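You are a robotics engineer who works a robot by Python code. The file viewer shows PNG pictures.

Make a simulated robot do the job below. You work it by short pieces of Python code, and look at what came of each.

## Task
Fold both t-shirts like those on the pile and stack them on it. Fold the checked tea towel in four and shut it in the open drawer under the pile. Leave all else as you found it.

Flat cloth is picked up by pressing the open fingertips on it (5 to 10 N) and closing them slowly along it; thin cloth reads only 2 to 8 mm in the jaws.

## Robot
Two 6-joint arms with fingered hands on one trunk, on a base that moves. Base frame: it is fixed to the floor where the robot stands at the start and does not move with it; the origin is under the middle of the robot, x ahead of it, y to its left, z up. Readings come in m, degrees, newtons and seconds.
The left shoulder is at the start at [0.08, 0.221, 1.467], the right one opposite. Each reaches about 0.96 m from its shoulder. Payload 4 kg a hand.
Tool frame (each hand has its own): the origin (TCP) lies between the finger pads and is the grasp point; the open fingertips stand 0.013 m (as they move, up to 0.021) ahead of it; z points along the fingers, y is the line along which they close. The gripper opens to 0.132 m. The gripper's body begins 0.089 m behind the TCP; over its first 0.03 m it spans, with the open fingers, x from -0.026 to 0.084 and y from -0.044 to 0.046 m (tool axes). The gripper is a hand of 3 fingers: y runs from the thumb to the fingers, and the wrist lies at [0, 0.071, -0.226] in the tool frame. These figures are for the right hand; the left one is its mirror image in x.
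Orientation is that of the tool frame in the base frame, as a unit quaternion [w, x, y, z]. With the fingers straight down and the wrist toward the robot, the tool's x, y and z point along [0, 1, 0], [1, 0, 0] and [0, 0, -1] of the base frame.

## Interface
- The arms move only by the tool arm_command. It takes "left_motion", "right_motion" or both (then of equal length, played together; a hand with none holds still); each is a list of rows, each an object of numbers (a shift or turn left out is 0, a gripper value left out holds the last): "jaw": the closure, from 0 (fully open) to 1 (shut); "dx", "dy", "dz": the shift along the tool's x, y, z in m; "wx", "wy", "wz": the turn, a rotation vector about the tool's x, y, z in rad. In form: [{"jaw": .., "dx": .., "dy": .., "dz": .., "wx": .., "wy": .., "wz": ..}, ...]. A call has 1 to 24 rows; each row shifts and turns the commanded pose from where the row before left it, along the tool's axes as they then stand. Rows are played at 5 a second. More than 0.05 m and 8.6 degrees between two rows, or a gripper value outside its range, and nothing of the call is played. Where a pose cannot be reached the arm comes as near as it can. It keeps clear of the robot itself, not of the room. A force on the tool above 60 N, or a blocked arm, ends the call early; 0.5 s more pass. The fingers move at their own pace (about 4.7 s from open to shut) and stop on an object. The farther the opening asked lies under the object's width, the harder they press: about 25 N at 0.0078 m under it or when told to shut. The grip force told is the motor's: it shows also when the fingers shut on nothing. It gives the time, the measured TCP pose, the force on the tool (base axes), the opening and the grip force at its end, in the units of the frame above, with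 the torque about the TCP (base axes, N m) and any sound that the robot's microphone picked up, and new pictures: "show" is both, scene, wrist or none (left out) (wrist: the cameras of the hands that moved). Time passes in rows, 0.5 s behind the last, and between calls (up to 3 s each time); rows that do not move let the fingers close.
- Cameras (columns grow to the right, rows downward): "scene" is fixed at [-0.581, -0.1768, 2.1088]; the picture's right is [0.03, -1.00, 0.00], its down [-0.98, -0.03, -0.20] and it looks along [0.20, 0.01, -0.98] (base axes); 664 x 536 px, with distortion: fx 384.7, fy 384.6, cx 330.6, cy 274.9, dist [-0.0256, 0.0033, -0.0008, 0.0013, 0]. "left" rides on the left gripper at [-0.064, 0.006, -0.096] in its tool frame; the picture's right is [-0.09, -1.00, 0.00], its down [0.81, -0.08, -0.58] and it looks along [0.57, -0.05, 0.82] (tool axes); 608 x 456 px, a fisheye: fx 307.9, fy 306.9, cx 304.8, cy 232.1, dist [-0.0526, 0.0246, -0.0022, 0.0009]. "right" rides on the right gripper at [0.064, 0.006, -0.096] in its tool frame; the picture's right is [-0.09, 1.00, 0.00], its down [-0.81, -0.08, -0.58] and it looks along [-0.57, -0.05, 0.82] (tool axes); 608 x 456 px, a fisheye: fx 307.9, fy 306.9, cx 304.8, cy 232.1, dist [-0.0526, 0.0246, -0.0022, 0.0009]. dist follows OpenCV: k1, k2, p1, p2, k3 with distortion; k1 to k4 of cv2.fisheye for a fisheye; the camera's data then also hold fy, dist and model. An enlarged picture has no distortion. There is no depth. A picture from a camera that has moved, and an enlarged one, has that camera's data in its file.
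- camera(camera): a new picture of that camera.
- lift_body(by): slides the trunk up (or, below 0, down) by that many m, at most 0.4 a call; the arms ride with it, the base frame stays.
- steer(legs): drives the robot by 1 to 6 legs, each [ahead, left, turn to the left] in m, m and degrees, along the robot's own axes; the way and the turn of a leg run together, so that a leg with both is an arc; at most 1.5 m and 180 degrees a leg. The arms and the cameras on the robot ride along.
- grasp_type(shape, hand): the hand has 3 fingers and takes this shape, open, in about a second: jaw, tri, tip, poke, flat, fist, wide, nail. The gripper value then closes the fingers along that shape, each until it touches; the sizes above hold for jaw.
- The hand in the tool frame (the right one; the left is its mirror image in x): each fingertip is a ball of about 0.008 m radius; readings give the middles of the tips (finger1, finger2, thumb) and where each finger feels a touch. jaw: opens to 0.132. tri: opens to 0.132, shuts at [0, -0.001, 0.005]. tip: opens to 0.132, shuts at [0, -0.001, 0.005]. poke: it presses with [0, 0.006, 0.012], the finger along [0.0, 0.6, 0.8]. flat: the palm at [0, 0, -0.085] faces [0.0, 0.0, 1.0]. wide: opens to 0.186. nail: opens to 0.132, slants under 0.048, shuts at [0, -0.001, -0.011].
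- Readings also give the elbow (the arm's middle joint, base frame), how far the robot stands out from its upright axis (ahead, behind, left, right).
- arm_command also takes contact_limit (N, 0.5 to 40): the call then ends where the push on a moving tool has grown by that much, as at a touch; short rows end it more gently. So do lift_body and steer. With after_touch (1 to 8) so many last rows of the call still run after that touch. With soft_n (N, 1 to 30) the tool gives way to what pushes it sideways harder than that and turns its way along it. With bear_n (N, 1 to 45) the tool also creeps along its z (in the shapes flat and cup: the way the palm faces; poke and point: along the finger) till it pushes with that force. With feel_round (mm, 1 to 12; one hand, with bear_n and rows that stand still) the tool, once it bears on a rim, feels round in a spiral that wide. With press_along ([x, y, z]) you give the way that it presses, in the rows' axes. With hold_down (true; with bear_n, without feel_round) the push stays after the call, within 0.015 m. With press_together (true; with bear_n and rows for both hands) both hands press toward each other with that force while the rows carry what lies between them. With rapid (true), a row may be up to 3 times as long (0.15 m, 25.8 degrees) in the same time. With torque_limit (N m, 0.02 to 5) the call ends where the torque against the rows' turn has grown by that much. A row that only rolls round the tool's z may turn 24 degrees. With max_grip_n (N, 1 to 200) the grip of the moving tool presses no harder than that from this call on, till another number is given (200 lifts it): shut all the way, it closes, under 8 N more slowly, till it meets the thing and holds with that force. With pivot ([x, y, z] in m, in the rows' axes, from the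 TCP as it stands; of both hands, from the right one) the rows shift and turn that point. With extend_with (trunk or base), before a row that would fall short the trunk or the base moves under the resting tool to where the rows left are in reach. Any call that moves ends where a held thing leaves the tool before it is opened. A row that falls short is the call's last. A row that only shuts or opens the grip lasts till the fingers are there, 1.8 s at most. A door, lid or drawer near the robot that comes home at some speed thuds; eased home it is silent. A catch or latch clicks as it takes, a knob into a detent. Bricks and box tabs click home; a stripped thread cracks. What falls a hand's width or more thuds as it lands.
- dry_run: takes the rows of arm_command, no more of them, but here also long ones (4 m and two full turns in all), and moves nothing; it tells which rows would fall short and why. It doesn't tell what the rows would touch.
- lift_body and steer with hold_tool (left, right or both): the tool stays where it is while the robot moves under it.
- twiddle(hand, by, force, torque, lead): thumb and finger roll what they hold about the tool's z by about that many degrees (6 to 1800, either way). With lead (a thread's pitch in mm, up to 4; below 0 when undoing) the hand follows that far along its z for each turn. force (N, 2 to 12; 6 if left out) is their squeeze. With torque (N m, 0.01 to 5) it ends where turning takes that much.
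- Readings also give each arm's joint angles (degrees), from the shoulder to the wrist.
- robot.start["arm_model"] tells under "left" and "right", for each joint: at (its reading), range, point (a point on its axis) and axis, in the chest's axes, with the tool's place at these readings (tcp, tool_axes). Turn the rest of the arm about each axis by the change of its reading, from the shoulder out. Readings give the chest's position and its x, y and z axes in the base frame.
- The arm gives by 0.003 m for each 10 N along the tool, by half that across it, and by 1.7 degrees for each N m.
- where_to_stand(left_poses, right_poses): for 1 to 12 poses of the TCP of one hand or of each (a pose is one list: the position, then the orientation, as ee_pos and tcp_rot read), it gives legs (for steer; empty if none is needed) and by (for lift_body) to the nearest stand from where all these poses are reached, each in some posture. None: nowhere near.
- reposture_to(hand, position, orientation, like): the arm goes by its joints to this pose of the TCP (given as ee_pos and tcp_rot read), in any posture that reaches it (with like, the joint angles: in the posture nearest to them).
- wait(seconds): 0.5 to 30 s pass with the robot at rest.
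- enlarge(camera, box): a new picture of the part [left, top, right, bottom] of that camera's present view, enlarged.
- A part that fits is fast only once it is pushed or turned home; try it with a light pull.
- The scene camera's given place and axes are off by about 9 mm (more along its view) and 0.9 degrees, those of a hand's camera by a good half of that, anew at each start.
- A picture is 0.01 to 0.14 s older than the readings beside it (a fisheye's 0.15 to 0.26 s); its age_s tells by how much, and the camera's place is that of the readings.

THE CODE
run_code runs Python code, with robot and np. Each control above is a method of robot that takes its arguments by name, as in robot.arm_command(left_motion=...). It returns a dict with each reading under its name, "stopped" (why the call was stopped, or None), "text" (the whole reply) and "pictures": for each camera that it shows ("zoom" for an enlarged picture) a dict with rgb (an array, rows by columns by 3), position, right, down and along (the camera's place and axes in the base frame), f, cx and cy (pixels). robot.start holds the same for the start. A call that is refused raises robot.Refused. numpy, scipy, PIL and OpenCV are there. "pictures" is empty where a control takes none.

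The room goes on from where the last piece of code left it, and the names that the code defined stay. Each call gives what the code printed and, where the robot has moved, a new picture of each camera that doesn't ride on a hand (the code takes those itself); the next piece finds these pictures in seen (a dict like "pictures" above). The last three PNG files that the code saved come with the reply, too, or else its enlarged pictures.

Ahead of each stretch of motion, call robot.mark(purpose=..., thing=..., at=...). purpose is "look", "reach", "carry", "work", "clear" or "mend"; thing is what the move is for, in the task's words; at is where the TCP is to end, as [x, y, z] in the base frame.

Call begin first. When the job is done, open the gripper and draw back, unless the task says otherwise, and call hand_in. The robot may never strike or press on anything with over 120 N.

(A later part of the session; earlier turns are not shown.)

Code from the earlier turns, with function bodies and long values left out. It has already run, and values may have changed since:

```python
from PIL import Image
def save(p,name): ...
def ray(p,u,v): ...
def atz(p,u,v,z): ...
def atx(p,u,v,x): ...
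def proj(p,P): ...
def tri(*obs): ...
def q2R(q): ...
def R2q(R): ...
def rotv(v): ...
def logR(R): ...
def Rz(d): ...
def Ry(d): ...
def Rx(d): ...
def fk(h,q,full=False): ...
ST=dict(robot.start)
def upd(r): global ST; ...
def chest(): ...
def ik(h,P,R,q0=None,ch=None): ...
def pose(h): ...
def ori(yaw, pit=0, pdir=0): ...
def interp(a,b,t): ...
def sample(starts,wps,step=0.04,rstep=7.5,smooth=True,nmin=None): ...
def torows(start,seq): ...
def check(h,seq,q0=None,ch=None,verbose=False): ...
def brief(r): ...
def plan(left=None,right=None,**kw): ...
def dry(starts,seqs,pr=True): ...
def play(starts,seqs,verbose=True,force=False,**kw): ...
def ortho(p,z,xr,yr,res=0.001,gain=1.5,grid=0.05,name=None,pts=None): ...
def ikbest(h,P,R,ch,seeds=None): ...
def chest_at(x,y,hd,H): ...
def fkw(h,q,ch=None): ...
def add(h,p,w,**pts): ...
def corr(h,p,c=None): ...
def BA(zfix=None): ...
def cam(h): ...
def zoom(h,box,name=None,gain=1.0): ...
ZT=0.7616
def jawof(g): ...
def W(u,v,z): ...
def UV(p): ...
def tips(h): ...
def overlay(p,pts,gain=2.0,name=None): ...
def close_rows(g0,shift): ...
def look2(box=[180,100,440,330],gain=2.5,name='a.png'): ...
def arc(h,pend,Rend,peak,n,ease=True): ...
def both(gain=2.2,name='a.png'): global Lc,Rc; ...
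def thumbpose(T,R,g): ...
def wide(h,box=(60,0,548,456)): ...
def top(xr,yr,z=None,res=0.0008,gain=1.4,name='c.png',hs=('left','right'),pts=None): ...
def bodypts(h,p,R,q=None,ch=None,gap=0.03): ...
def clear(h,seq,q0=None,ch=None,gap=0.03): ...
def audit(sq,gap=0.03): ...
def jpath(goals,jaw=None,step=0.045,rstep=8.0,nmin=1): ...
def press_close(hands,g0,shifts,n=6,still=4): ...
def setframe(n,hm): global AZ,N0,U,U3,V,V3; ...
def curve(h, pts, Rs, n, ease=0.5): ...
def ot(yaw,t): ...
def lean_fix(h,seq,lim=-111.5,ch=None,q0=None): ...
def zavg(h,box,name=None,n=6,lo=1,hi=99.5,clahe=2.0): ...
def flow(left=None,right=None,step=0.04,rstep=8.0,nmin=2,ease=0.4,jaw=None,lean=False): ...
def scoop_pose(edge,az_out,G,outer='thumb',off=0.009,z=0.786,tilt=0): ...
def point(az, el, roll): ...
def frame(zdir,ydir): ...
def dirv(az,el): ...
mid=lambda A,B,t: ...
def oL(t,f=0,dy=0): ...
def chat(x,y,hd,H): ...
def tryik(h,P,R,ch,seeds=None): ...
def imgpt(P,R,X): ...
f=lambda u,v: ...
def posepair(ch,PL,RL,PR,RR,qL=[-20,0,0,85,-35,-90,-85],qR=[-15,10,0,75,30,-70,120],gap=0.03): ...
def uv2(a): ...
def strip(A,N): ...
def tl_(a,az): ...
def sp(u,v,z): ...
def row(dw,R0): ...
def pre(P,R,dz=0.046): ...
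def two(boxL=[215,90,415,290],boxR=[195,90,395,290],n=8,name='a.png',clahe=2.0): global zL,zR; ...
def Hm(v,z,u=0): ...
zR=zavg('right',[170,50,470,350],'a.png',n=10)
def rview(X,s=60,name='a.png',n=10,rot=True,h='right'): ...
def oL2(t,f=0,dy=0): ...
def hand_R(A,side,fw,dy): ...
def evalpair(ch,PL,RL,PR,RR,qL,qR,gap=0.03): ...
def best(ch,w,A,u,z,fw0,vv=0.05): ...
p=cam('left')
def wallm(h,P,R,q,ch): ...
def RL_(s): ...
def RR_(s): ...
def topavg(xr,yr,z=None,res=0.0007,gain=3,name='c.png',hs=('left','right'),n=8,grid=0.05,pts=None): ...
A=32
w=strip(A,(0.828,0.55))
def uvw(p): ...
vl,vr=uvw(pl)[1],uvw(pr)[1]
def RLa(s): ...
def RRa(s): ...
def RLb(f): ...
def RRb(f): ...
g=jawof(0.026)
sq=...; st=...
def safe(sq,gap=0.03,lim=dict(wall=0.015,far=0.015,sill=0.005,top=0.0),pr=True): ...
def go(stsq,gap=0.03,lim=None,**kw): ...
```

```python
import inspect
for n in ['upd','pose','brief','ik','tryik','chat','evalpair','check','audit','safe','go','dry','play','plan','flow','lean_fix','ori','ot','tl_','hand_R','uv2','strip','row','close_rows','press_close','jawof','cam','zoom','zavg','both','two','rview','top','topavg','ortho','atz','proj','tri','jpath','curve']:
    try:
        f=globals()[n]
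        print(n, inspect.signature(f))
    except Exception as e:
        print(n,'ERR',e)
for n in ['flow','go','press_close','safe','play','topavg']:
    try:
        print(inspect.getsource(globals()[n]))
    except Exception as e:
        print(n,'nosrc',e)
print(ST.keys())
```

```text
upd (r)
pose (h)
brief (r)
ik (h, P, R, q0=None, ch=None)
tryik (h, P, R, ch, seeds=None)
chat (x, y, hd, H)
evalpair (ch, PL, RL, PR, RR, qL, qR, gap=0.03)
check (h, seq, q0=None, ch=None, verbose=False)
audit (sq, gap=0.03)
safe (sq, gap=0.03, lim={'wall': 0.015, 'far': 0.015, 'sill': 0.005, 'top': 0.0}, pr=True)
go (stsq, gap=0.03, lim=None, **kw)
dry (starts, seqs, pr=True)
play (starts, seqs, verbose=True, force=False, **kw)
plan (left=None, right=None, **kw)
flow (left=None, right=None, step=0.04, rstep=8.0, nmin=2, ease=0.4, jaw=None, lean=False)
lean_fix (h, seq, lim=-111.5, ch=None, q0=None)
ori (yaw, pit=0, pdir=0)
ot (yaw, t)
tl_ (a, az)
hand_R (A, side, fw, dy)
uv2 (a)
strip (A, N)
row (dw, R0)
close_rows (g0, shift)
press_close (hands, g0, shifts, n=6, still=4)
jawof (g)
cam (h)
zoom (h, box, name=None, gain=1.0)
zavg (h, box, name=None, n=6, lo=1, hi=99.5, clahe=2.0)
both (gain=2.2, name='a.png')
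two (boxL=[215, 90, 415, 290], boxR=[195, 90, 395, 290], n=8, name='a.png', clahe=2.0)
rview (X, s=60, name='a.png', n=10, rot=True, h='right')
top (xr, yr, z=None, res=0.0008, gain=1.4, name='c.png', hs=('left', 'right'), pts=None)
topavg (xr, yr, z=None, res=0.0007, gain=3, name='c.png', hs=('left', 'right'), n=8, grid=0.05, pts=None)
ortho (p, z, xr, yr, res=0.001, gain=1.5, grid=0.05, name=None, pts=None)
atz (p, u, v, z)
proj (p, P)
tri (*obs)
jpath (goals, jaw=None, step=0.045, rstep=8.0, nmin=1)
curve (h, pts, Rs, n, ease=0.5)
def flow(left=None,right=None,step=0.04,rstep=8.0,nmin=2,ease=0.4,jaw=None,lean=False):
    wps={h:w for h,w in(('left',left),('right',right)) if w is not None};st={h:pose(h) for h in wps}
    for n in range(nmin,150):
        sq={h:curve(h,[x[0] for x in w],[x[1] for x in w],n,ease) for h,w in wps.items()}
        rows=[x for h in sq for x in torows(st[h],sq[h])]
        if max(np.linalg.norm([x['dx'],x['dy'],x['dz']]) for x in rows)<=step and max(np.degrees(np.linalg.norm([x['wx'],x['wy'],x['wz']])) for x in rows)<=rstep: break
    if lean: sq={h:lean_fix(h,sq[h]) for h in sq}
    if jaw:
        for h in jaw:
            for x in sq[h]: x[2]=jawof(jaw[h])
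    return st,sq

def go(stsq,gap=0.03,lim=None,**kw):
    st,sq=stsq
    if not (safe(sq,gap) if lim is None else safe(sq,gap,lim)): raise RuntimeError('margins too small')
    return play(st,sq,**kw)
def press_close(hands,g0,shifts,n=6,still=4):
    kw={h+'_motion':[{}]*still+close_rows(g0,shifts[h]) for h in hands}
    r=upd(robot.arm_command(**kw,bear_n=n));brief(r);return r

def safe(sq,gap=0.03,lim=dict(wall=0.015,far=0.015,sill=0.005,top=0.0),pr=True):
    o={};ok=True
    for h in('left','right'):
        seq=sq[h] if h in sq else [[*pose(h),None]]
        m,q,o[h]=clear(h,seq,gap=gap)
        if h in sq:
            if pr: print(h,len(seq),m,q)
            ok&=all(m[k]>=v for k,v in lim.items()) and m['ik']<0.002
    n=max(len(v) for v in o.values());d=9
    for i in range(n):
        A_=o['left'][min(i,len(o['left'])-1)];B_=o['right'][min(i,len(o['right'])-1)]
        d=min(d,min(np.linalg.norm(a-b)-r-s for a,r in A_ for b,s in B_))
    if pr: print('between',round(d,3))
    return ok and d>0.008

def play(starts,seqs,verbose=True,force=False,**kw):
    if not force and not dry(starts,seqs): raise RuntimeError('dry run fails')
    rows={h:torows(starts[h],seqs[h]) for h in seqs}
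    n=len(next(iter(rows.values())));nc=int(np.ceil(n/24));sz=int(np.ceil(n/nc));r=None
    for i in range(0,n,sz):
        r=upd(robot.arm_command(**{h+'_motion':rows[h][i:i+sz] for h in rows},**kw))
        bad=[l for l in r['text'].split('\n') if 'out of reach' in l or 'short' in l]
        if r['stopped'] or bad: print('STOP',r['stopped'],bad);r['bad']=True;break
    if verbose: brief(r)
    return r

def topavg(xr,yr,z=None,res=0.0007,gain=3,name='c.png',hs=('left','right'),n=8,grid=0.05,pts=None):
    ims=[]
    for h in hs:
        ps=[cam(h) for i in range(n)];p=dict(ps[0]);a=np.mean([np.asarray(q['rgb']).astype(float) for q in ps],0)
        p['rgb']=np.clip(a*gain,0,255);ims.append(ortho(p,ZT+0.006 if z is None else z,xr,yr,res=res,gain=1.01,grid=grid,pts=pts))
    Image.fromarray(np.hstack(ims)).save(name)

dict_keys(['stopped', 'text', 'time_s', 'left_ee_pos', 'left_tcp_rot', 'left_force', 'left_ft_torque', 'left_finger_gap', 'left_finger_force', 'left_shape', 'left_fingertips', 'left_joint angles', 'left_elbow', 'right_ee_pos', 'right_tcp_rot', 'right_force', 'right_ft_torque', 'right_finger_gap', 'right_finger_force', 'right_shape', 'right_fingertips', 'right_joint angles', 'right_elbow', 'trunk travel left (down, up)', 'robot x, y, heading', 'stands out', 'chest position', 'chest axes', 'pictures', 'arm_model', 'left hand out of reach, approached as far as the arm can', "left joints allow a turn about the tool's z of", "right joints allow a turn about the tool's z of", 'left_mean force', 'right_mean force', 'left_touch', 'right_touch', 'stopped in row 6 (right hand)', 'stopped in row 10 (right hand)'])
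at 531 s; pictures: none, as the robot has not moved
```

```python
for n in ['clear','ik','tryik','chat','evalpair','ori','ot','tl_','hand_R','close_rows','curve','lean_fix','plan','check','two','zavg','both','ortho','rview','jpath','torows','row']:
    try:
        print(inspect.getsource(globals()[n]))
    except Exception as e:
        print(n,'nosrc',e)
both(2.2,'a.png')
p=cam('scene');Image.fromarray(np.asarray(p['rgb'])).resize((1328,1072),Image.LANCZOS).save('b.png')
```

```text
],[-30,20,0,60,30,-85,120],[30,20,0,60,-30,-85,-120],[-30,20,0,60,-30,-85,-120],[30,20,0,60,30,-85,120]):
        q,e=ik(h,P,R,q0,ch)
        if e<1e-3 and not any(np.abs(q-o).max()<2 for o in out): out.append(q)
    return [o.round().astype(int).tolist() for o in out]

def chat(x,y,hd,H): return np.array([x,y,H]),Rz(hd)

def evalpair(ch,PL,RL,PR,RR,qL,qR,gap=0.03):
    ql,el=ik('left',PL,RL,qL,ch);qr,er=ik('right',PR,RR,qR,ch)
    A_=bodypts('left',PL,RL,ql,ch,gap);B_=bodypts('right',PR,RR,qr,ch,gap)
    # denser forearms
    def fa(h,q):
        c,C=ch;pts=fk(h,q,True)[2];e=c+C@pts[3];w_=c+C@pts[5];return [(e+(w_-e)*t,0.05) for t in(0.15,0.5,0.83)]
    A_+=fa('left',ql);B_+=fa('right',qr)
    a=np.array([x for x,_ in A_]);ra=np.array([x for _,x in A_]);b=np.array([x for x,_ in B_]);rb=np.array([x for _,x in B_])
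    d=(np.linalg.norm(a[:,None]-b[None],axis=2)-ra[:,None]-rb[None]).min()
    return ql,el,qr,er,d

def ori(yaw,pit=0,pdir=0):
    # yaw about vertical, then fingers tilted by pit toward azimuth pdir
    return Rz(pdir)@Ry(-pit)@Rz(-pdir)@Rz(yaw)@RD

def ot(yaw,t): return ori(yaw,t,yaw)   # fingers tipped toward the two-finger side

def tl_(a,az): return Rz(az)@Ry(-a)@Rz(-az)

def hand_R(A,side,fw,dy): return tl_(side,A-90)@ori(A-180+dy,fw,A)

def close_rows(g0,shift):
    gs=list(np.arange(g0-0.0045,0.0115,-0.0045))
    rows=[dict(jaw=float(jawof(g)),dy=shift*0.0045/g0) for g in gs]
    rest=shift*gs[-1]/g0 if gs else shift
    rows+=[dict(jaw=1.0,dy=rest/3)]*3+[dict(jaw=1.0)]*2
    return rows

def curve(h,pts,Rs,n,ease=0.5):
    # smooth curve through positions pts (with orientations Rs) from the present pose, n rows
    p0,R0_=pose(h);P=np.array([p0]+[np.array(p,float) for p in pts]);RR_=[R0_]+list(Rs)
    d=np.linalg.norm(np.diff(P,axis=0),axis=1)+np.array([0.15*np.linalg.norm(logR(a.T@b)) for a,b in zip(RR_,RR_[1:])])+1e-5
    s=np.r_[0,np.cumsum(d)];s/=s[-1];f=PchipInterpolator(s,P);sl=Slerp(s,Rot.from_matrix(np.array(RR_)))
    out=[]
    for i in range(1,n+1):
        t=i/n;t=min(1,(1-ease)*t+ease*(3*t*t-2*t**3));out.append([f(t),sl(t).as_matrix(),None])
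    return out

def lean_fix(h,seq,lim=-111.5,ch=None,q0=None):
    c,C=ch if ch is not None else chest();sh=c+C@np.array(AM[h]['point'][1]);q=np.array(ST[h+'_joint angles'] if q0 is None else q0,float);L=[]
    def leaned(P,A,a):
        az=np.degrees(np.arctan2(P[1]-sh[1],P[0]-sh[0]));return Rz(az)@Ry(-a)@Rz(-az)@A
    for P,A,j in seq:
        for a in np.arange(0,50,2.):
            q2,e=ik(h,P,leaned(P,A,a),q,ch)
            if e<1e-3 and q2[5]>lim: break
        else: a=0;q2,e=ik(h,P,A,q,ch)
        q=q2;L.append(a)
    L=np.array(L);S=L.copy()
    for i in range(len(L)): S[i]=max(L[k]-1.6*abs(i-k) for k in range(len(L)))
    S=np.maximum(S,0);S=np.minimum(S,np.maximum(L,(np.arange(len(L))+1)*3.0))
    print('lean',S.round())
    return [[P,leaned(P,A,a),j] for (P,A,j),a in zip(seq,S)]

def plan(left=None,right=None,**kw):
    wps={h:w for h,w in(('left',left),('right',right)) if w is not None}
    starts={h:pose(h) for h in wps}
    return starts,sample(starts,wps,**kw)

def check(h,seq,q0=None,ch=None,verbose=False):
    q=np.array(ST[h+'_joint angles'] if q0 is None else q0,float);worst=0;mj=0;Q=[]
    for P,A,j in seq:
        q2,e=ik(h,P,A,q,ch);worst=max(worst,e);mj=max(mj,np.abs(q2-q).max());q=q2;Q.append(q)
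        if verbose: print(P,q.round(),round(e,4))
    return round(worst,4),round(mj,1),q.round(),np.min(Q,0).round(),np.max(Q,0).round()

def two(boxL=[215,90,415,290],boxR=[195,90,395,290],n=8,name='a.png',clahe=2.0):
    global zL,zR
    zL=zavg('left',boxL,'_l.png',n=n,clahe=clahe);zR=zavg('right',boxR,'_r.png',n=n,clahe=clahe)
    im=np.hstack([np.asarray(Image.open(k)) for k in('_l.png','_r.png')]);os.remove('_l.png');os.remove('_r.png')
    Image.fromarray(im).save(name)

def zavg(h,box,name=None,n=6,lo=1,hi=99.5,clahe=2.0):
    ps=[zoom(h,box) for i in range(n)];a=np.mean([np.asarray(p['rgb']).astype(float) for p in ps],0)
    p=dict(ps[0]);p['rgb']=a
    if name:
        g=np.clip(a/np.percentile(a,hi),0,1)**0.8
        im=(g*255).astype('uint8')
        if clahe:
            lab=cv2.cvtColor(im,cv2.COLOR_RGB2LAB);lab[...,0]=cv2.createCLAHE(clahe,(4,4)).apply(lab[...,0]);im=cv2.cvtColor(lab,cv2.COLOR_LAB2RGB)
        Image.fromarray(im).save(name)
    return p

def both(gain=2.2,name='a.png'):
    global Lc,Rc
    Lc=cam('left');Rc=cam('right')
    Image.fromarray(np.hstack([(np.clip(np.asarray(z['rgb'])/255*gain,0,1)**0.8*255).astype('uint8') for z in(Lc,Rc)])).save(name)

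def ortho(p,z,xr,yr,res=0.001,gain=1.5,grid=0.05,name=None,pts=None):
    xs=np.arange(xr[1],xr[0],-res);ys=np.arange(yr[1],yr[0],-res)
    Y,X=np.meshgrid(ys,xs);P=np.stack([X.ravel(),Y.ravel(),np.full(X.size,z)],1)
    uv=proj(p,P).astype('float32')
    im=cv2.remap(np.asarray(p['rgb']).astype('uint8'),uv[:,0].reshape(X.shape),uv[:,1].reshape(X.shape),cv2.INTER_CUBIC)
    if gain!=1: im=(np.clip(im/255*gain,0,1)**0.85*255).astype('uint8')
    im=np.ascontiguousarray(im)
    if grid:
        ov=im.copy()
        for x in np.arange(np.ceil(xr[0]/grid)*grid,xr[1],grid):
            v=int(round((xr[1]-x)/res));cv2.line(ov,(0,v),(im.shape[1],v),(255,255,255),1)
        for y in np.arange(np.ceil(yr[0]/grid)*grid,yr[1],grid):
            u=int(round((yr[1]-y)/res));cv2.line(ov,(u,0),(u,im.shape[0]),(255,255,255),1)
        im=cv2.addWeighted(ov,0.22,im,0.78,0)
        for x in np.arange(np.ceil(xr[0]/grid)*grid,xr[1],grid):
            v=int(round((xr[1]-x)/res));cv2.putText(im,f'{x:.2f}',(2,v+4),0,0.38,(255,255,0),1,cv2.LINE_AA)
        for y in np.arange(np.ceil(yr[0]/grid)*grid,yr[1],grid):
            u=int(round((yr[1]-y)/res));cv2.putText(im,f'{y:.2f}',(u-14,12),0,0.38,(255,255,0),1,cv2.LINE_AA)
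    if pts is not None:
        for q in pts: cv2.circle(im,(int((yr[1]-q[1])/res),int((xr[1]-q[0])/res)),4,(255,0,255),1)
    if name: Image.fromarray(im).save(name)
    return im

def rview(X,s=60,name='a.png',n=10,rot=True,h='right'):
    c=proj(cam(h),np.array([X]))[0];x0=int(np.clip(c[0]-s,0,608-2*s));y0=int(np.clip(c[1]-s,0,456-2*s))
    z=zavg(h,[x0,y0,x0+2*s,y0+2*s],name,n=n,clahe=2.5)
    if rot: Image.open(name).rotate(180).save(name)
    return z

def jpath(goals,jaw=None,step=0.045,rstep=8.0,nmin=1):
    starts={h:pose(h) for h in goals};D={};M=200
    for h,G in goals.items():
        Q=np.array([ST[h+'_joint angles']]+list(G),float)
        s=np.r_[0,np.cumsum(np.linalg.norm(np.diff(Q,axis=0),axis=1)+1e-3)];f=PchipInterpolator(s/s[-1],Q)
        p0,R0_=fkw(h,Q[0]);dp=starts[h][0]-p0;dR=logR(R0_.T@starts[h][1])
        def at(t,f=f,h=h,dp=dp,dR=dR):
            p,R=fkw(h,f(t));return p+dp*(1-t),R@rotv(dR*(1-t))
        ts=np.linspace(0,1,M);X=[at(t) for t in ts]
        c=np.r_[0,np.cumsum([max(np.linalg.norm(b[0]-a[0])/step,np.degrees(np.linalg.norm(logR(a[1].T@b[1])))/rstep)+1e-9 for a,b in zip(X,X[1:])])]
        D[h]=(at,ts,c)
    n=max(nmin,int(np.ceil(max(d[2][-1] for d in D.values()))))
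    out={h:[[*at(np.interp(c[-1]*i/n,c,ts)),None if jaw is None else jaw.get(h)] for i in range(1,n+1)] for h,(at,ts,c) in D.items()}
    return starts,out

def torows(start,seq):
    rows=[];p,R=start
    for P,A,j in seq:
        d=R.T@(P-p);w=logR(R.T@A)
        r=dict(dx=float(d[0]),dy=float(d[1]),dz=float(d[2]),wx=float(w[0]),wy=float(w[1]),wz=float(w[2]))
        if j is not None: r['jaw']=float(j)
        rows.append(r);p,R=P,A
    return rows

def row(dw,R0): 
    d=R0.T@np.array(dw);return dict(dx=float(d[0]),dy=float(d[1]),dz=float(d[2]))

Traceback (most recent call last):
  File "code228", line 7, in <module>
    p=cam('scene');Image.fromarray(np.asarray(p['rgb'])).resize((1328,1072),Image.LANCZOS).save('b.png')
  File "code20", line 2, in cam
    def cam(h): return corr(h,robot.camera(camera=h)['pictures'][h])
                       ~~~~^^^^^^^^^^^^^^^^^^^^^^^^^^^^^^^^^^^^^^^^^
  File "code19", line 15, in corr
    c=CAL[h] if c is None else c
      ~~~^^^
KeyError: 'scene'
at 531 s; pictures: a.png
```

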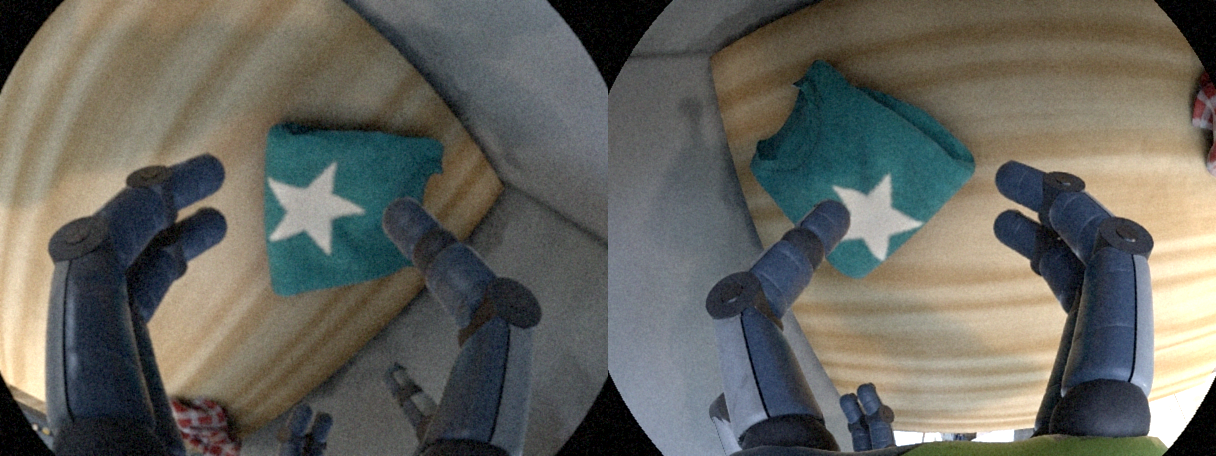

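```python
p=robot.camera(camera='scene')['pictures']['scene'];Image.fromarray(np.asarray(p['rgb'])).resize((1328,1072),Image.LANCZOS).save('b.png')
print(ST['text'])
```

```text
time_s: 531.3
left_ee_pos: [0.9754, 0.7305, 0.9248]
left_tcp_rot: [-0.125, 0.856, -0.501, -0.002]
left_force: [-0.8, -0.1, -0.1]
left_ft_torque: [-0.01, -0.1, -0.02]
left_finger_gap: 0.0595
left_finger_force: 0.2
left_shape: jaw
left_fingertips: [[-0.0117, 0.0386, 0.005], [0.0116, 0.0377, 0.005], [-0.0008, -0.039, 0.003]]
left_joint angles: [-33.2, 13.4, 0.0, 99.5, -37.1, -74.6, -145.0]
left_elbow: [0.561, 0.712, 1.032]
right_ee_pos: [1.0884, 0.6241, 0.9248]
right_tcp_rot: [-0.063, 0.991, -0.088, 0.082]
right_force: [-0.4, -1.3, -0.6]
right_ft_torque: [0.22, -0.08, 0.0]
right_finger_gap: 0.0592
right_finger_force: 0.2
right_shape: jaw
right_fingertips: [[0.012, 0.0383, 0.005], [-0.0124, 0.0374, 0.0052], [-0.0001, -0.0382, 0.0039]]
right_joint angles: [-3.3, 16.8, 0.0, 95.9, 33.8, -77.0, 125.2]
right_elbow: [0.736, 0.388, 1.04]
left joints allow a turn about the tool's z of: [20.0, -70.0]
right joints allow a turn about the tool's z of: [40.0, -60.0]
trunk travel left (down, up): [-0.641, 0.199]
robot x, y, heading: [0.4437, 0.501, 22.0]
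stands out: [0.69, 0.29, 0.32, 0.3]
chest position: [0.4519, 0.502, 1.3879]
chest axes: [[0.927, 0.3751, -0.0029], [-0.3751, 0.927, 0.0004], [0.0029, 0.0007, 1.0]]
at 531 s; pictures: b.png
```

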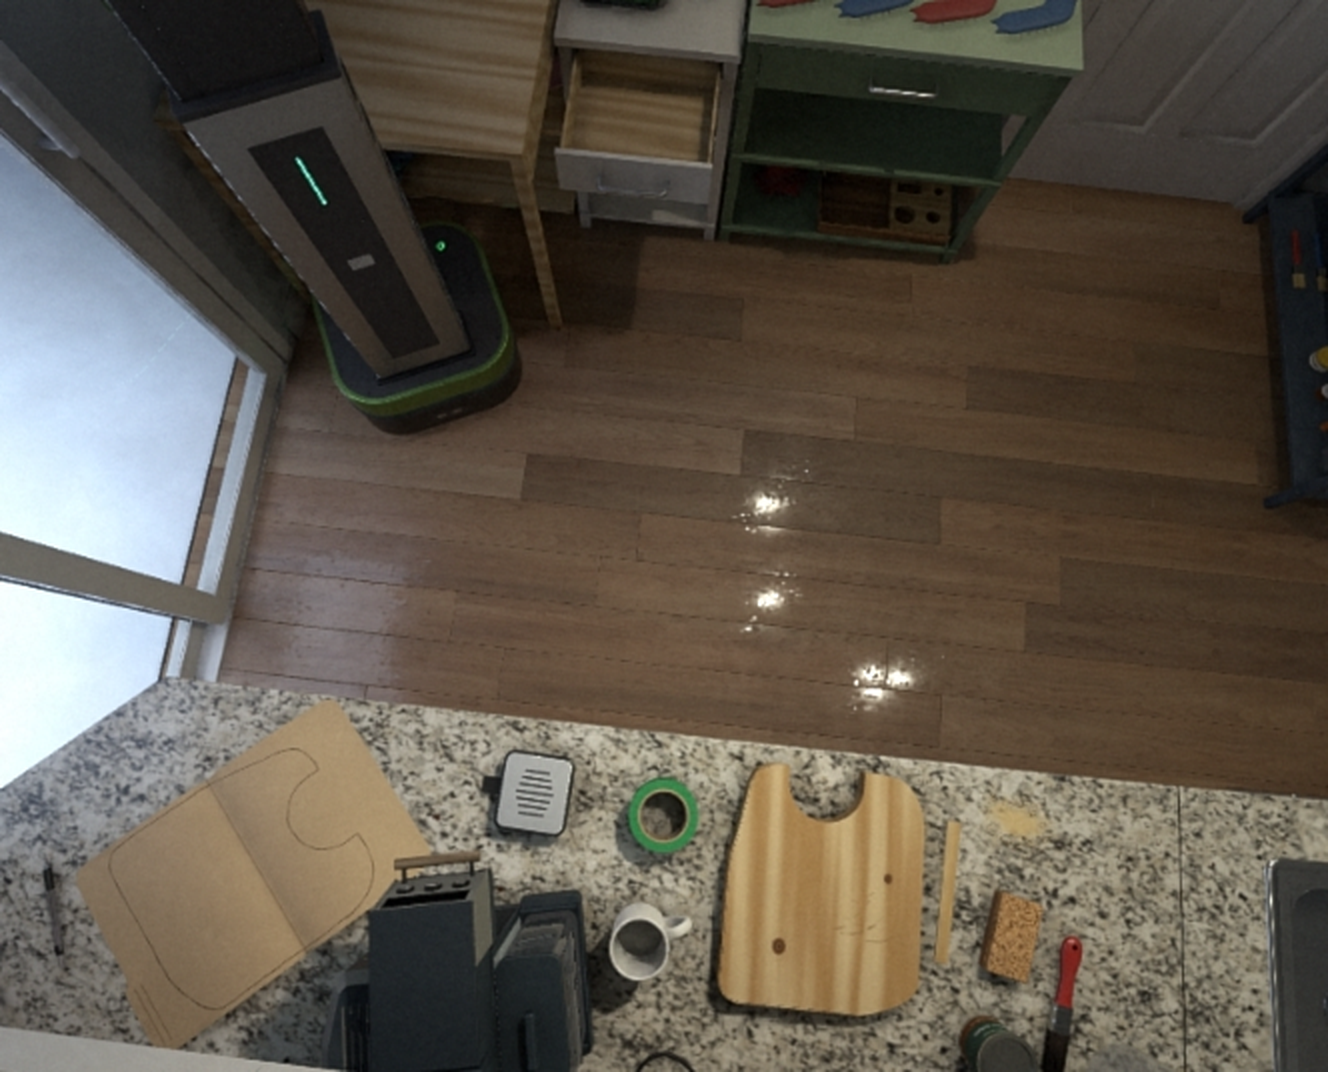

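```python
print(robot.start['arm_model']['right']['range'])
F=np.array([1.020,0.670]);a=np.array(uv2(33))[:2]
P=np.r_[F+a*0.014,0.786]
for bx,by,hd in [(0.4519,0.502,22),(0.40,0.48,10),(0.40,0.47,-4)]:
  for H in (1.387,1.45,1.50):
    for t in (12,18,24):
        print((bx,by,hd),H,t,tryik('right',P,ot(33,t),chat(bx,by,hd,H)))
print('pile')
for bx,by,hd in [(0.4519,0.502,22),(0.44,0.49,0),(0.40,0.47,-4)]:
  for H in (1.30,1.35,1.40):
    print((bx,by,hd),H,tryik('right',[1.04,-0.15,0.93],ori(-93,0,0),chat(bx,by,hd,H)),tryik('right',[1.04,0.02,0.785],ot(-93,12),chat(bx,by,hd,H)))
```

```text
[[-107.0, 107.0], [-66.0, 124.0], [0.0, 0.0], [2.0, 147.0], [-164.0, 164.0], [-115.0, 115.0], [-172.0, 172.0]]
(0.4519, 0.502, 22) 1.387 12 [[-17, 33, 0, 51, 3, -112, 7]]
(0.4519, 0.502, 22) 1.387 18 [[-18, 28, 0, 60, 3, -110, 7]]
(0.4519, 0.502, 22) 1.387 24 [[-18, 23, 0, 67, 2, -106, 7]]
(0.4519, 0.502, 22) 1.45 12 [[-17, 41, 0, 25, 3, -94, 6]]
(0.4519, 0.502, 22) 1.45 18 [[-18, 32, 0, 42, 3, -96, 6]]
(0.4519, 0.502, 22) 1.45 24 [[-18, 26, 0, 52, 2, -94, 7]]
(0.4519, 0.502, 22) 1.5 12 []
(0.4519, 0.502, 22) 1.5 18 []
(0.4519, 0.502, 22) 1.5 24 [[-18, 32, 0, 32, 2, -80, 6]]
(0.4, 0.48, 10) 1.387 12 []
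(0.4, 0.48, 10) 1.387 18 []
(0.4, 0.48, 10) 1.387 24 []
(0.4, 0.48, 10) 1.45 12 []
(0.4, 0.48, 10) 1.45 18 []
(0.4, 0.48, 10) 1.45 24 []
(0.4, 0.48, 10) 1.5 12 []
(0.4, 0.48, 10) 1.5 18 []
(0.4, 0.48, 10) 1.5 24 []
(0.4, 0.47, -4) 1.387 12 []
(0.4, 0.47, -4) 1.387 18 []
(0.4, 0.47, -4) 1.387 24 []
(0.4, 0.47, -4) 1.45 12 []
(0.4, 0.47, -4) 1.45 18 []
(0.4, 0.47, -4) 1.45 24 []
(0.4, 0.47, -4) 1.5 12 []
(0.4, 0.47, -4) 1.5 18 []
(0.4, 0.47, -4) 1.5 24 []
pile
(0.4519, 0.502, 22) 1.3 [] []
(0.4519, 0.502, 22) 1.35 [[74, 69, 0, 12, -153, 111, -136], [74, 69, 0, 12, 27, -111, 44]] [[59, 26, 0, 69, -156, 110, -119], [59, 26, 0, 69, 24, -110, 61]]
(0.4519, 0.502, 22) 1.4 [] [[59, 27, 0, 59, -157, 101, -123], [59, 27, 0, 59, 23, -101, 57]]
(0.44, 0.49, 0) 1.3 [] [[28, 34, 0, 63, -153, 108, -108], [28, 34, 0, 63, 27, -108, 72]]
(0.44, 0.49, 0) 1.35 [] [[28, 35, 0, 54, -154, 100, -112], [28, 35, 0, 54, 26, -100, 68]]
(0.44, 0.49, 0) 1.4 [] [[28, 38, 0, 40, -155, 90, -117], [28, 38, 0, 40, 25, -90, 63]]
(0.4, 0.47, -4) 1.3 [] [[19, 43, 0, 48, -153, 100, -108], [19, 43, 0, 48, 27, -100, 72]]
(0.4, 0.47, -4) 1.35 [] [[19, 46, 0, 33, -154, 90, -113], [19, 46, 0, 33, 26, -90, 67]]
(0.4, 0.47, -4) 1.4 [] []
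at 531 s; pictures: none, as the robot has not moved
```

```python
F=np.array([1.020,0.670]);a=np.array(uv2(33))[:2]
Ph=np.r_[F+a*0.012,0.826]
mv=flow(left=[([0.90,0.735,0.965],ori(-125,6,0)),([0.80,0.70,0.99],ori(-95,14,0))],
        right=[([1.075,0.625,0.925],ori(-45,18,33)),([1.045,0.662,0.885],ori(10,24,33)),(Ph,ot(33,20))],jaw={'right':0.036},step=0.04,lean=True)
print(safe(mv[1]));print(check('right',mv[1]['right']));print(check('left',mv[1]['left']));print(dry(*mv))
```

```text
lean [ 0.  0.  0.  0.  0.  0.  0.  0.  0.  0.  0.  0.  0.  0.  0.  0.  0.  0.  2.  4.  5.  7.  8. 10.]
lean [ 0.  0.  0.  0.  0.  0.  0.  0.  2.  3.  5.  6.  8.  8. 10. 10. 10. 10. 10. 10. 10.  8.  8.  8.]
left 24 {'wall': 0.085, 'far': 0.233, 'sill': 0.194, 'top': 0.175, 'ik': 0.0} [ -43.   -7.    0.  136.  -50. -110.  -91.]
right 24 {'wall': 0.141, 'far': 0.094, 'sill': 0.044, 'top': 0.066, 'ik': 0.0} [ -18.   20.    0.   78.    2. -110.    7.]
between 0.061
True
(0.0, np.float64(6.7), array([ -18.,   20.,    0.,   78.,    2., -110.,    7.]), array([ -18.,   16.,    0.,   78.,    2., -111.,    7.]), array([ -2.,  21.,   0.,  95.,  42., -79., 121.]))
(0.0, np.float64(3.6), array([ -43.,   -7.,    0.,  136.,  -50., -110.,  -91.]), array([ -43.,   -7.,    0.,  100.,  -50., -110., -144.]), array([-31.,  13.,   0., 136., -36., -76., -91.]))
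True
at 531 s; pictures: scene
```

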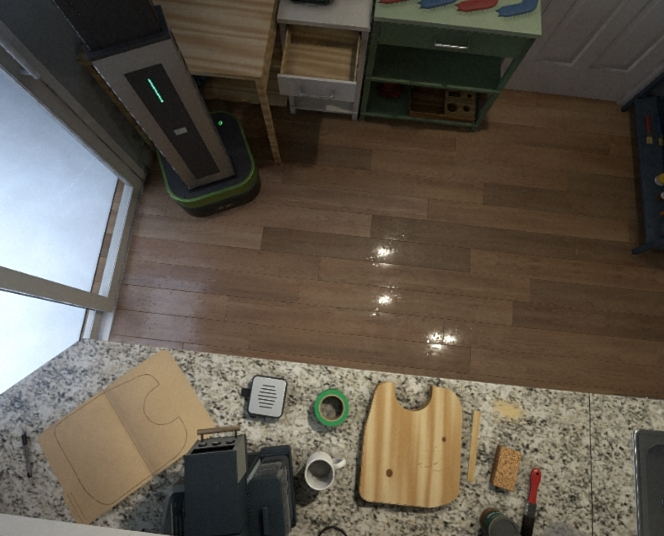

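```python
Ph=np.r_[F+a*0.012,0.818]
mv=flow(left=[([0.90,0.742,0.95],ori(-125,6,0)),([0.81,0.735,0.96],ori(-95,16,0))],
        right=[([1.075,0.625,0.915],ori(-45,18,33)),([1.045,0.662,0.875],ori(10,26,33)),(Ph,ot(33,25))],jaw={'right':0.036},step=0.04,lean=True)
robot.mark(purpose='reach',thing='folded teal t-shirt',at=[float(x) for x in Ph])
r=go(mv,0.036)
print(tips('right'))
two([200,100,420,320],[190,90,410,310],n=6)
```

```text
lean [0. 0. 0. 0. 0. 0. 0. 0. 0. 0. 0. 0. 0. 0. 0. 0. 0. 0. 0. 0. 0. 0. 0. 0.]
lean [0. 0. 0. 0. 0. 0. 0. 0. 0. 0. 1. 3. 4. 6. 6. 6. 6. 6. 6. 6. 4. 3. 2. 0.]
left 24 {'wall': 0.079, 'far': 0.232, 'sill': 0.194, 'top': 0.175, 'ik': 0.0} [ -35.   -5.    0.  130.  -46. -109.  -98.]
right 24 {'wall': 0.138, 'far': 0.094, 'sill': 0.044, 'top': 0.061, 'ik': 0.0} [ -18.   22.    0.   75.    2. -111.    7.]
between 0.061
t=536.8 stopped=None
 left p=[0.8096, 0.7353, 0.9613] F=[-0.8, -0.9, 0.1] gap=0.0595 gf=0.1 q=[-35.3, -4.6, 0.0, 129.9, -46.2, -109.0, -98.3]
 right p=[1.0295, 0.6766, 0.8185] F=[-0.5, -2.8, -0.6] gap=0.0357 gf=0.0 q=[-17.9, 21.1, 0.0, 75.6, 2.0, -110.7, 7.4]
[[1.044  0.7005 0.8251]
 [1.0573 0.681  0.8248]
 [1.0108 0.6636 0.8036]]
at 537 s; pictures: scene, a.png
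```

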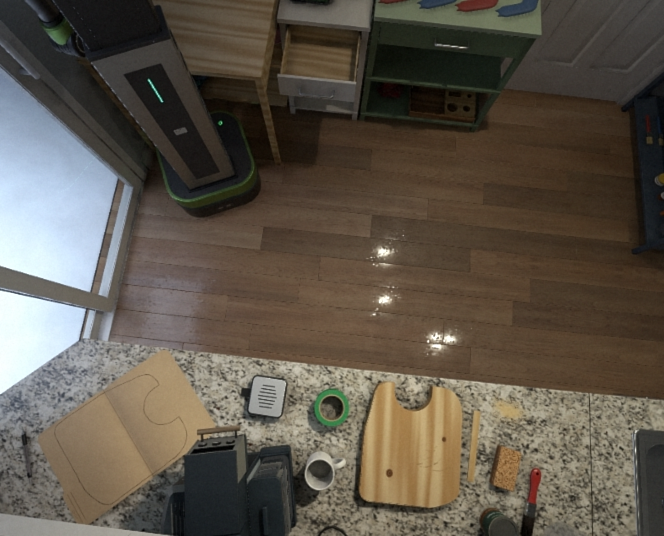

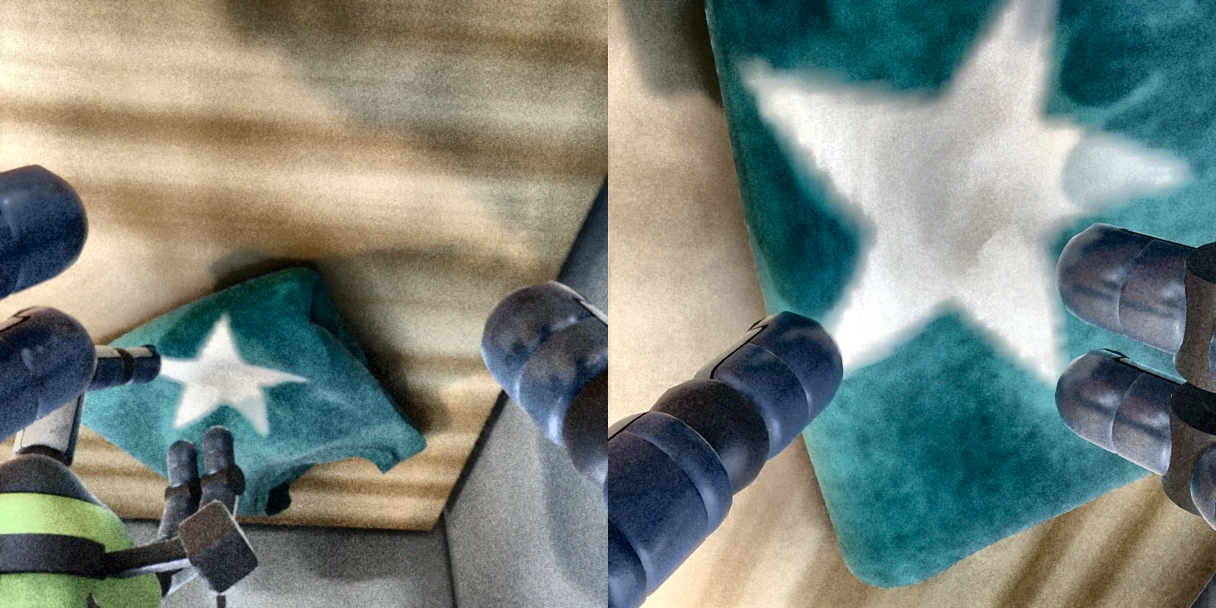

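```python
for uv in [(705,20),(730,160),(760,280),(810,440),(845,565)]:
    u,v=uv[0]-608,uv[1]
    for z in (0.770,0.776):
        X=atz(zR,u,v,z);print(uv,z,X.round(4),'along',round(float((X[:2]-F)@a),4),'lat',round(float((X[:2]-F)@np.array([-a[1],a[0]])),4))
topavg((0.93,1.23),(0.55,0.85),z=0.778,res=0.0005,gain=2.5,n=4,pts=[F,F-0.011*a,F+0.042*a])
```

```text
(705, 20) 0.77 [0.9888 0.7105 0.77  ] along -0.0041 lat 0.051
(705, 20) 0.776 [0.9875 0.7105 0.776 ] along -0.0052 lat 0.0516
(730, 160) 0.77 [1.0002 0.69   0.77  ] along -0.0057 lat 0.0276
(730, 160) 0.776 [0.9985 0.6909 0.776 ] along -0.0067 lat 0.0292
(760, 280) 0.77 [1.0138 0.6693 0.77  ] along -0.0056 lat 0.0028
(760, 280) 0.776 [1.0115 0.671  0.776 ] along -0.0066 lat 0.0055
(810, 440) 0.77 [1.0394 0.6344 0.77  ] along -0.0031 lat -0.0404
(810, 440) 0.776 [1.036  0.6376 0.776 ] along -0.0043 lat -0.0359
(845, 565) 0.77 [1.065  0.5977 0.77  ] along -0.0017 lat -0.0852
(845, 565) 0.776 [1.0605 0.6024 0.776 ] along -0.0028 lat -0.0788
at 537 s; pictures: c.png
```

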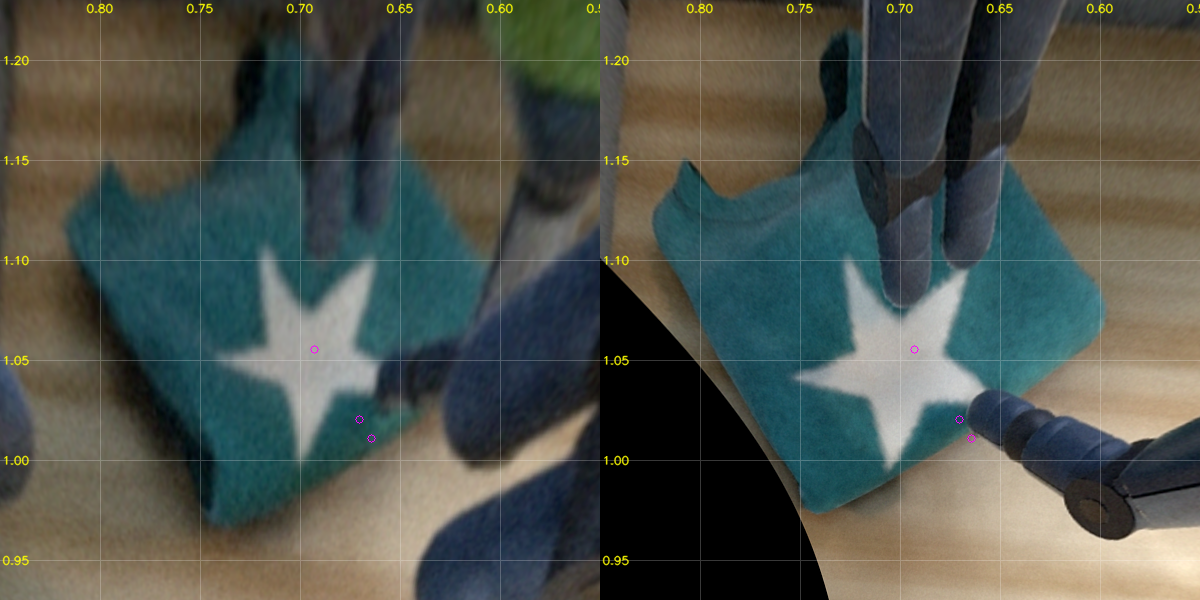

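```python
Pg=np.r_[F+a*0.008,0.787]
robot.mark(purpose='reach',thing='folded teal t-shirt',at=[float(x) for x in Pg])
mv=flow(right=[(np.r_[F+a*0.008,0.803],ot(33,19)),(Pg,ot(33,14))],step=0.012)
print(check('right',mv[1]['right']))
r=go(mv,0.036)
r=upd(robot.arm_command(right_motion=[{}]*6,bear_n=8));brief(r);print(tips('right'),r.get('right_touch'))
two([240,130,400,290],[190,90,410,310],n=4)
```

```text
(0.0, np.float64(5.8), array([ -17.,   30.,    0.,   56.,    3., -112.,    7.]), array([ -18.,   23.,    0.,   56.,    2., -113.,    7.]), array([ -17.,   30.,    0.,   72.,    3., -112.,    7.]))
right 4 {'wall': 0.129, 'far': 0.165, 'sill': 0.115, 'top': 0.043, 'ik': 0.0} [ -17.   30.    0.   56.    3. -112.    7.]
between 0.089
t=538.2 stopped=None
 left p=[0.8098, 0.7354, 0.9613] F=[-0.7, -1.0, 0.2] gap=0.0595 gf=0.1 q=[-35.3, -4.6, 0.0, 129.9, -46.2, -109.1, -98.4]
 right p=[1.0266, 0.6745, 0.7869] F=[-0.1, -1.7, 0.1] gap=0.0357 gf=0.1 q=[-17.4, 29.9, 0.0, 56.8, 3.0, -112.6, 7.0]
t=540.0 stopped=None
 left p=[0.8089, 0.7352, 0.961] F=[-1.0, -0.8, 0.0] gap=0.0595 gf=0.1 q=[-35.2, -4.7, 0.0, 129.8, -46.1, -108.9, -98.3]
 right p=[1.0281, 0.6755, 0.7809] F=[-1.3, -4.5, 7.8] gap=0.0357 gf=0.2 q=[-17.4, 31.1, 0.0, 53.7, 2.9, -111.0, 6.9]
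[[1.0432 0.6999 0.782 ]
 [1.0565 0.6803 0.7817]
 [1.0076 0.6627 0.7714]] [None, None, [0.0004, -0.0285, 0.0142]]
at 540 s; pictures: scene, a.png
```

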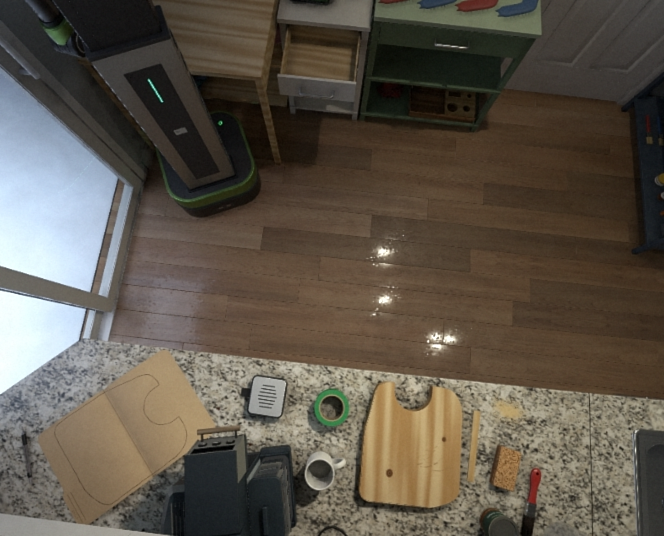

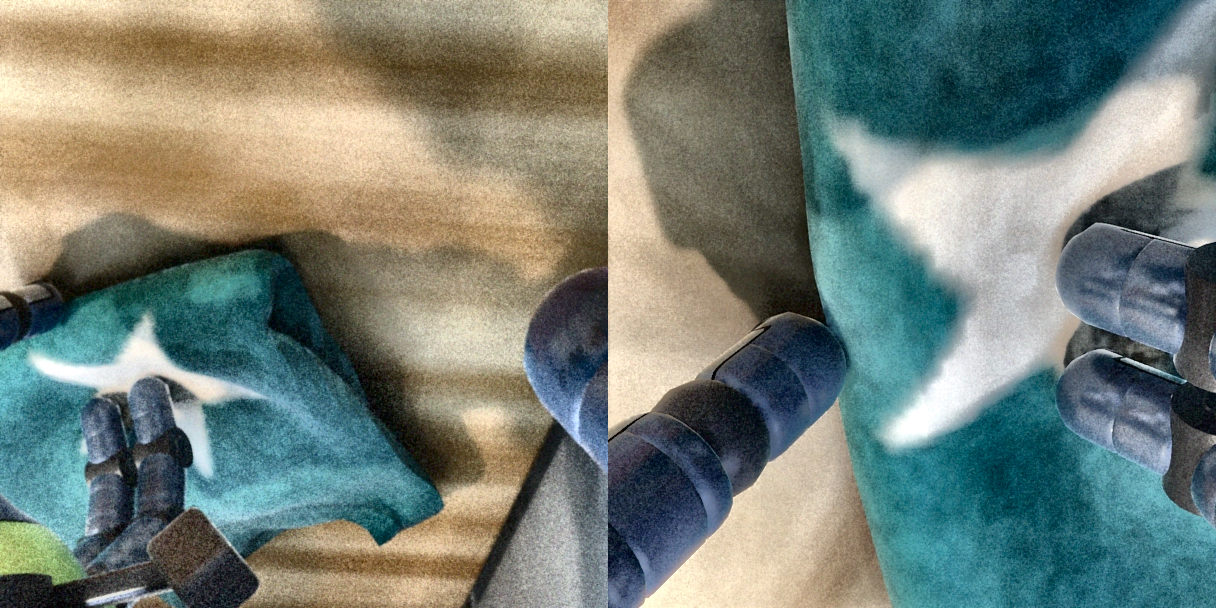

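```python
robot.mark(purpose='reach',thing='folded teal t-shirt',at=[1.037,0.681,0.778])
rows=close_rows(0.036,0.015)
for x in rows:
    if 'dy' in x: x['dz']=x['dy']*0.45
print(rows)
r=upd(robot.arm_command(right_motion=[{}]*2+rows,bear_n=9));brief(r);print(tips('right'),r.get('right_touch'))
two([240,130,400,290],[190,90,410,310],n=4)
```

```text
[{'jaw': 0.7613636363636364, 'dy': 0.0018749999999999997, 'dz': 0.0008437499999999999}, {'jaw': 0.7954545454545454, 'dy': 0.0018749999999999997, 'dz': 0.0008437499999999999}, {'jaw': 0.8295454545454546, 'dy': 0.0018749999999999997, 'dz': 0.0008437499999999999}, {'jaw': 0.8636363636363636, 'dy': 0.0018749999999999997, 'dz': 0.0008437499999999999}, {'jaw': 0.8977272727272727, 'dy': 0.0018749999999999997, 'dz': 0.0008437499999999999}, {'jaw': 1.0, 'dy': np.float64(0.001875), 'dz': np.float64(0.00084375)}, {'jaw': 1.0, 'dy': np.float64(0.001875), 'dz': np.float64(0.00084375)}, {'jaw': 1.0, 'dy': np.float64(0.001875), 'dz': np.float64(0.00084375)}, {'jaw': 1.0}, {'jaw': 1.0}]
t=542.7 stopped=None
 left p=[0.8087, 0.7354, 0.9612] F=[-0.9, -0.8, 0.2] gap=0.0595 gf=0.1 q=[-35.3, -4.7, 0.0, 129.8, -46.1, -108.9, -98.3]
 right p=[1.0423, 0.6852, 0.7764] F=[-3.2, -3.1, 8.6] gap=0.0152 gf=25.1 q=[-17.2, 35.0, 0.0, 46.2, 2.8, -107.1, 6.4]
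[[1.0435 0.7002 0.7763]
 [1.0574 0.6805 0.7759]
 [1.0365 0.6815 0.7759]] None
at 543 s; pictures: scene, a.png
```

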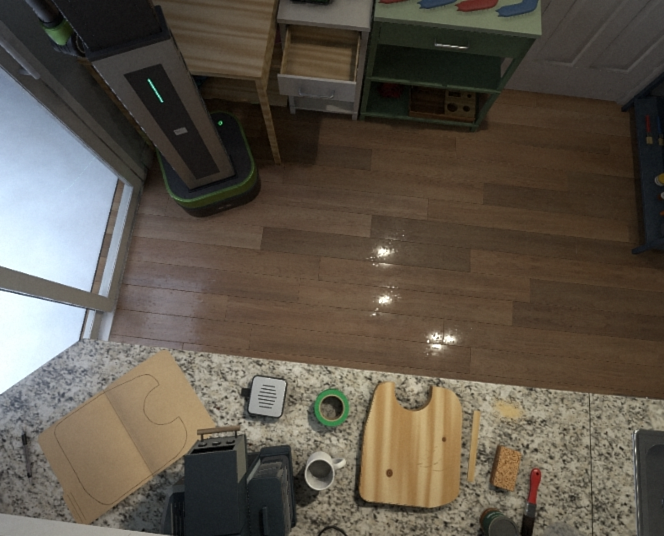

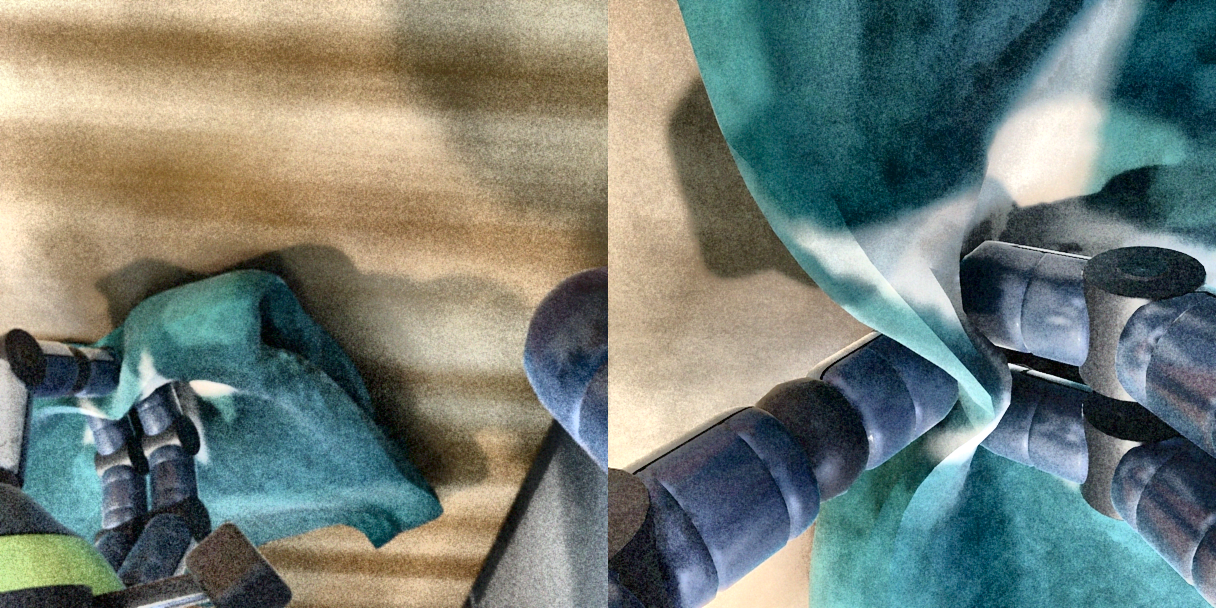

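```python
P0,R0=pose('right');print(ST['right_fingertips'])
a3=np.r_[a,0]
robot.mark(purpose='carry',thing='folded teal t-shirt',at=[1.04,0.02,0.79])
mv=flow(right=[(P0+a3*0.004+[0,0,0.03],ot(33,20)),(P0+a3*0.03+[0,0,0.085],ot(30,30))],step=0.02,lean=True)
r=go(mv,0.015);print(r.get('right_touch'),r['right_fingertips'])
two([200,110,420,330],[150,50,450,350],n=4)
```

```text
[[0.0119, 0.0089, 0.0023], [-0.0121, 0.0097, 0.0029], [0.0, -0.0068, -0.0012]]
lean [0. 0. 0. 0. 0. 0.]
right 6 {'wall': 0.111, 'far': 0.148, 'sill': 0.107, 'top': 0.043, 'ik': 0.0} [ -18.   27.    0.   73.    2. -110.   10.]
between 0.088
t=544.6 stopped=None
 left p=[0.8094, 0.7356, 0.9609] F=[-0.8, -1.0, -0.2] gap=0.0595 gf=0.0 q=[-35.3, -4.7, 0.0, 129.9, -46.1, -109.0, -98.3]
 right p=[1.0676, 0.702, 0.8581] F=[0.0, -3.6, -2.3] gap=0.0118 gf=25.6 q=[-18.0, 26.3, 0.0, 73.6, 1.6, -109.9, 10.5]
None [[0.0119, 0.0089, 0.0031], [-0.0121, 0.0101, 0.0034], [0.0003, -0.006, -0.0019]]
at 546 s; pictures: scene, a.png
```

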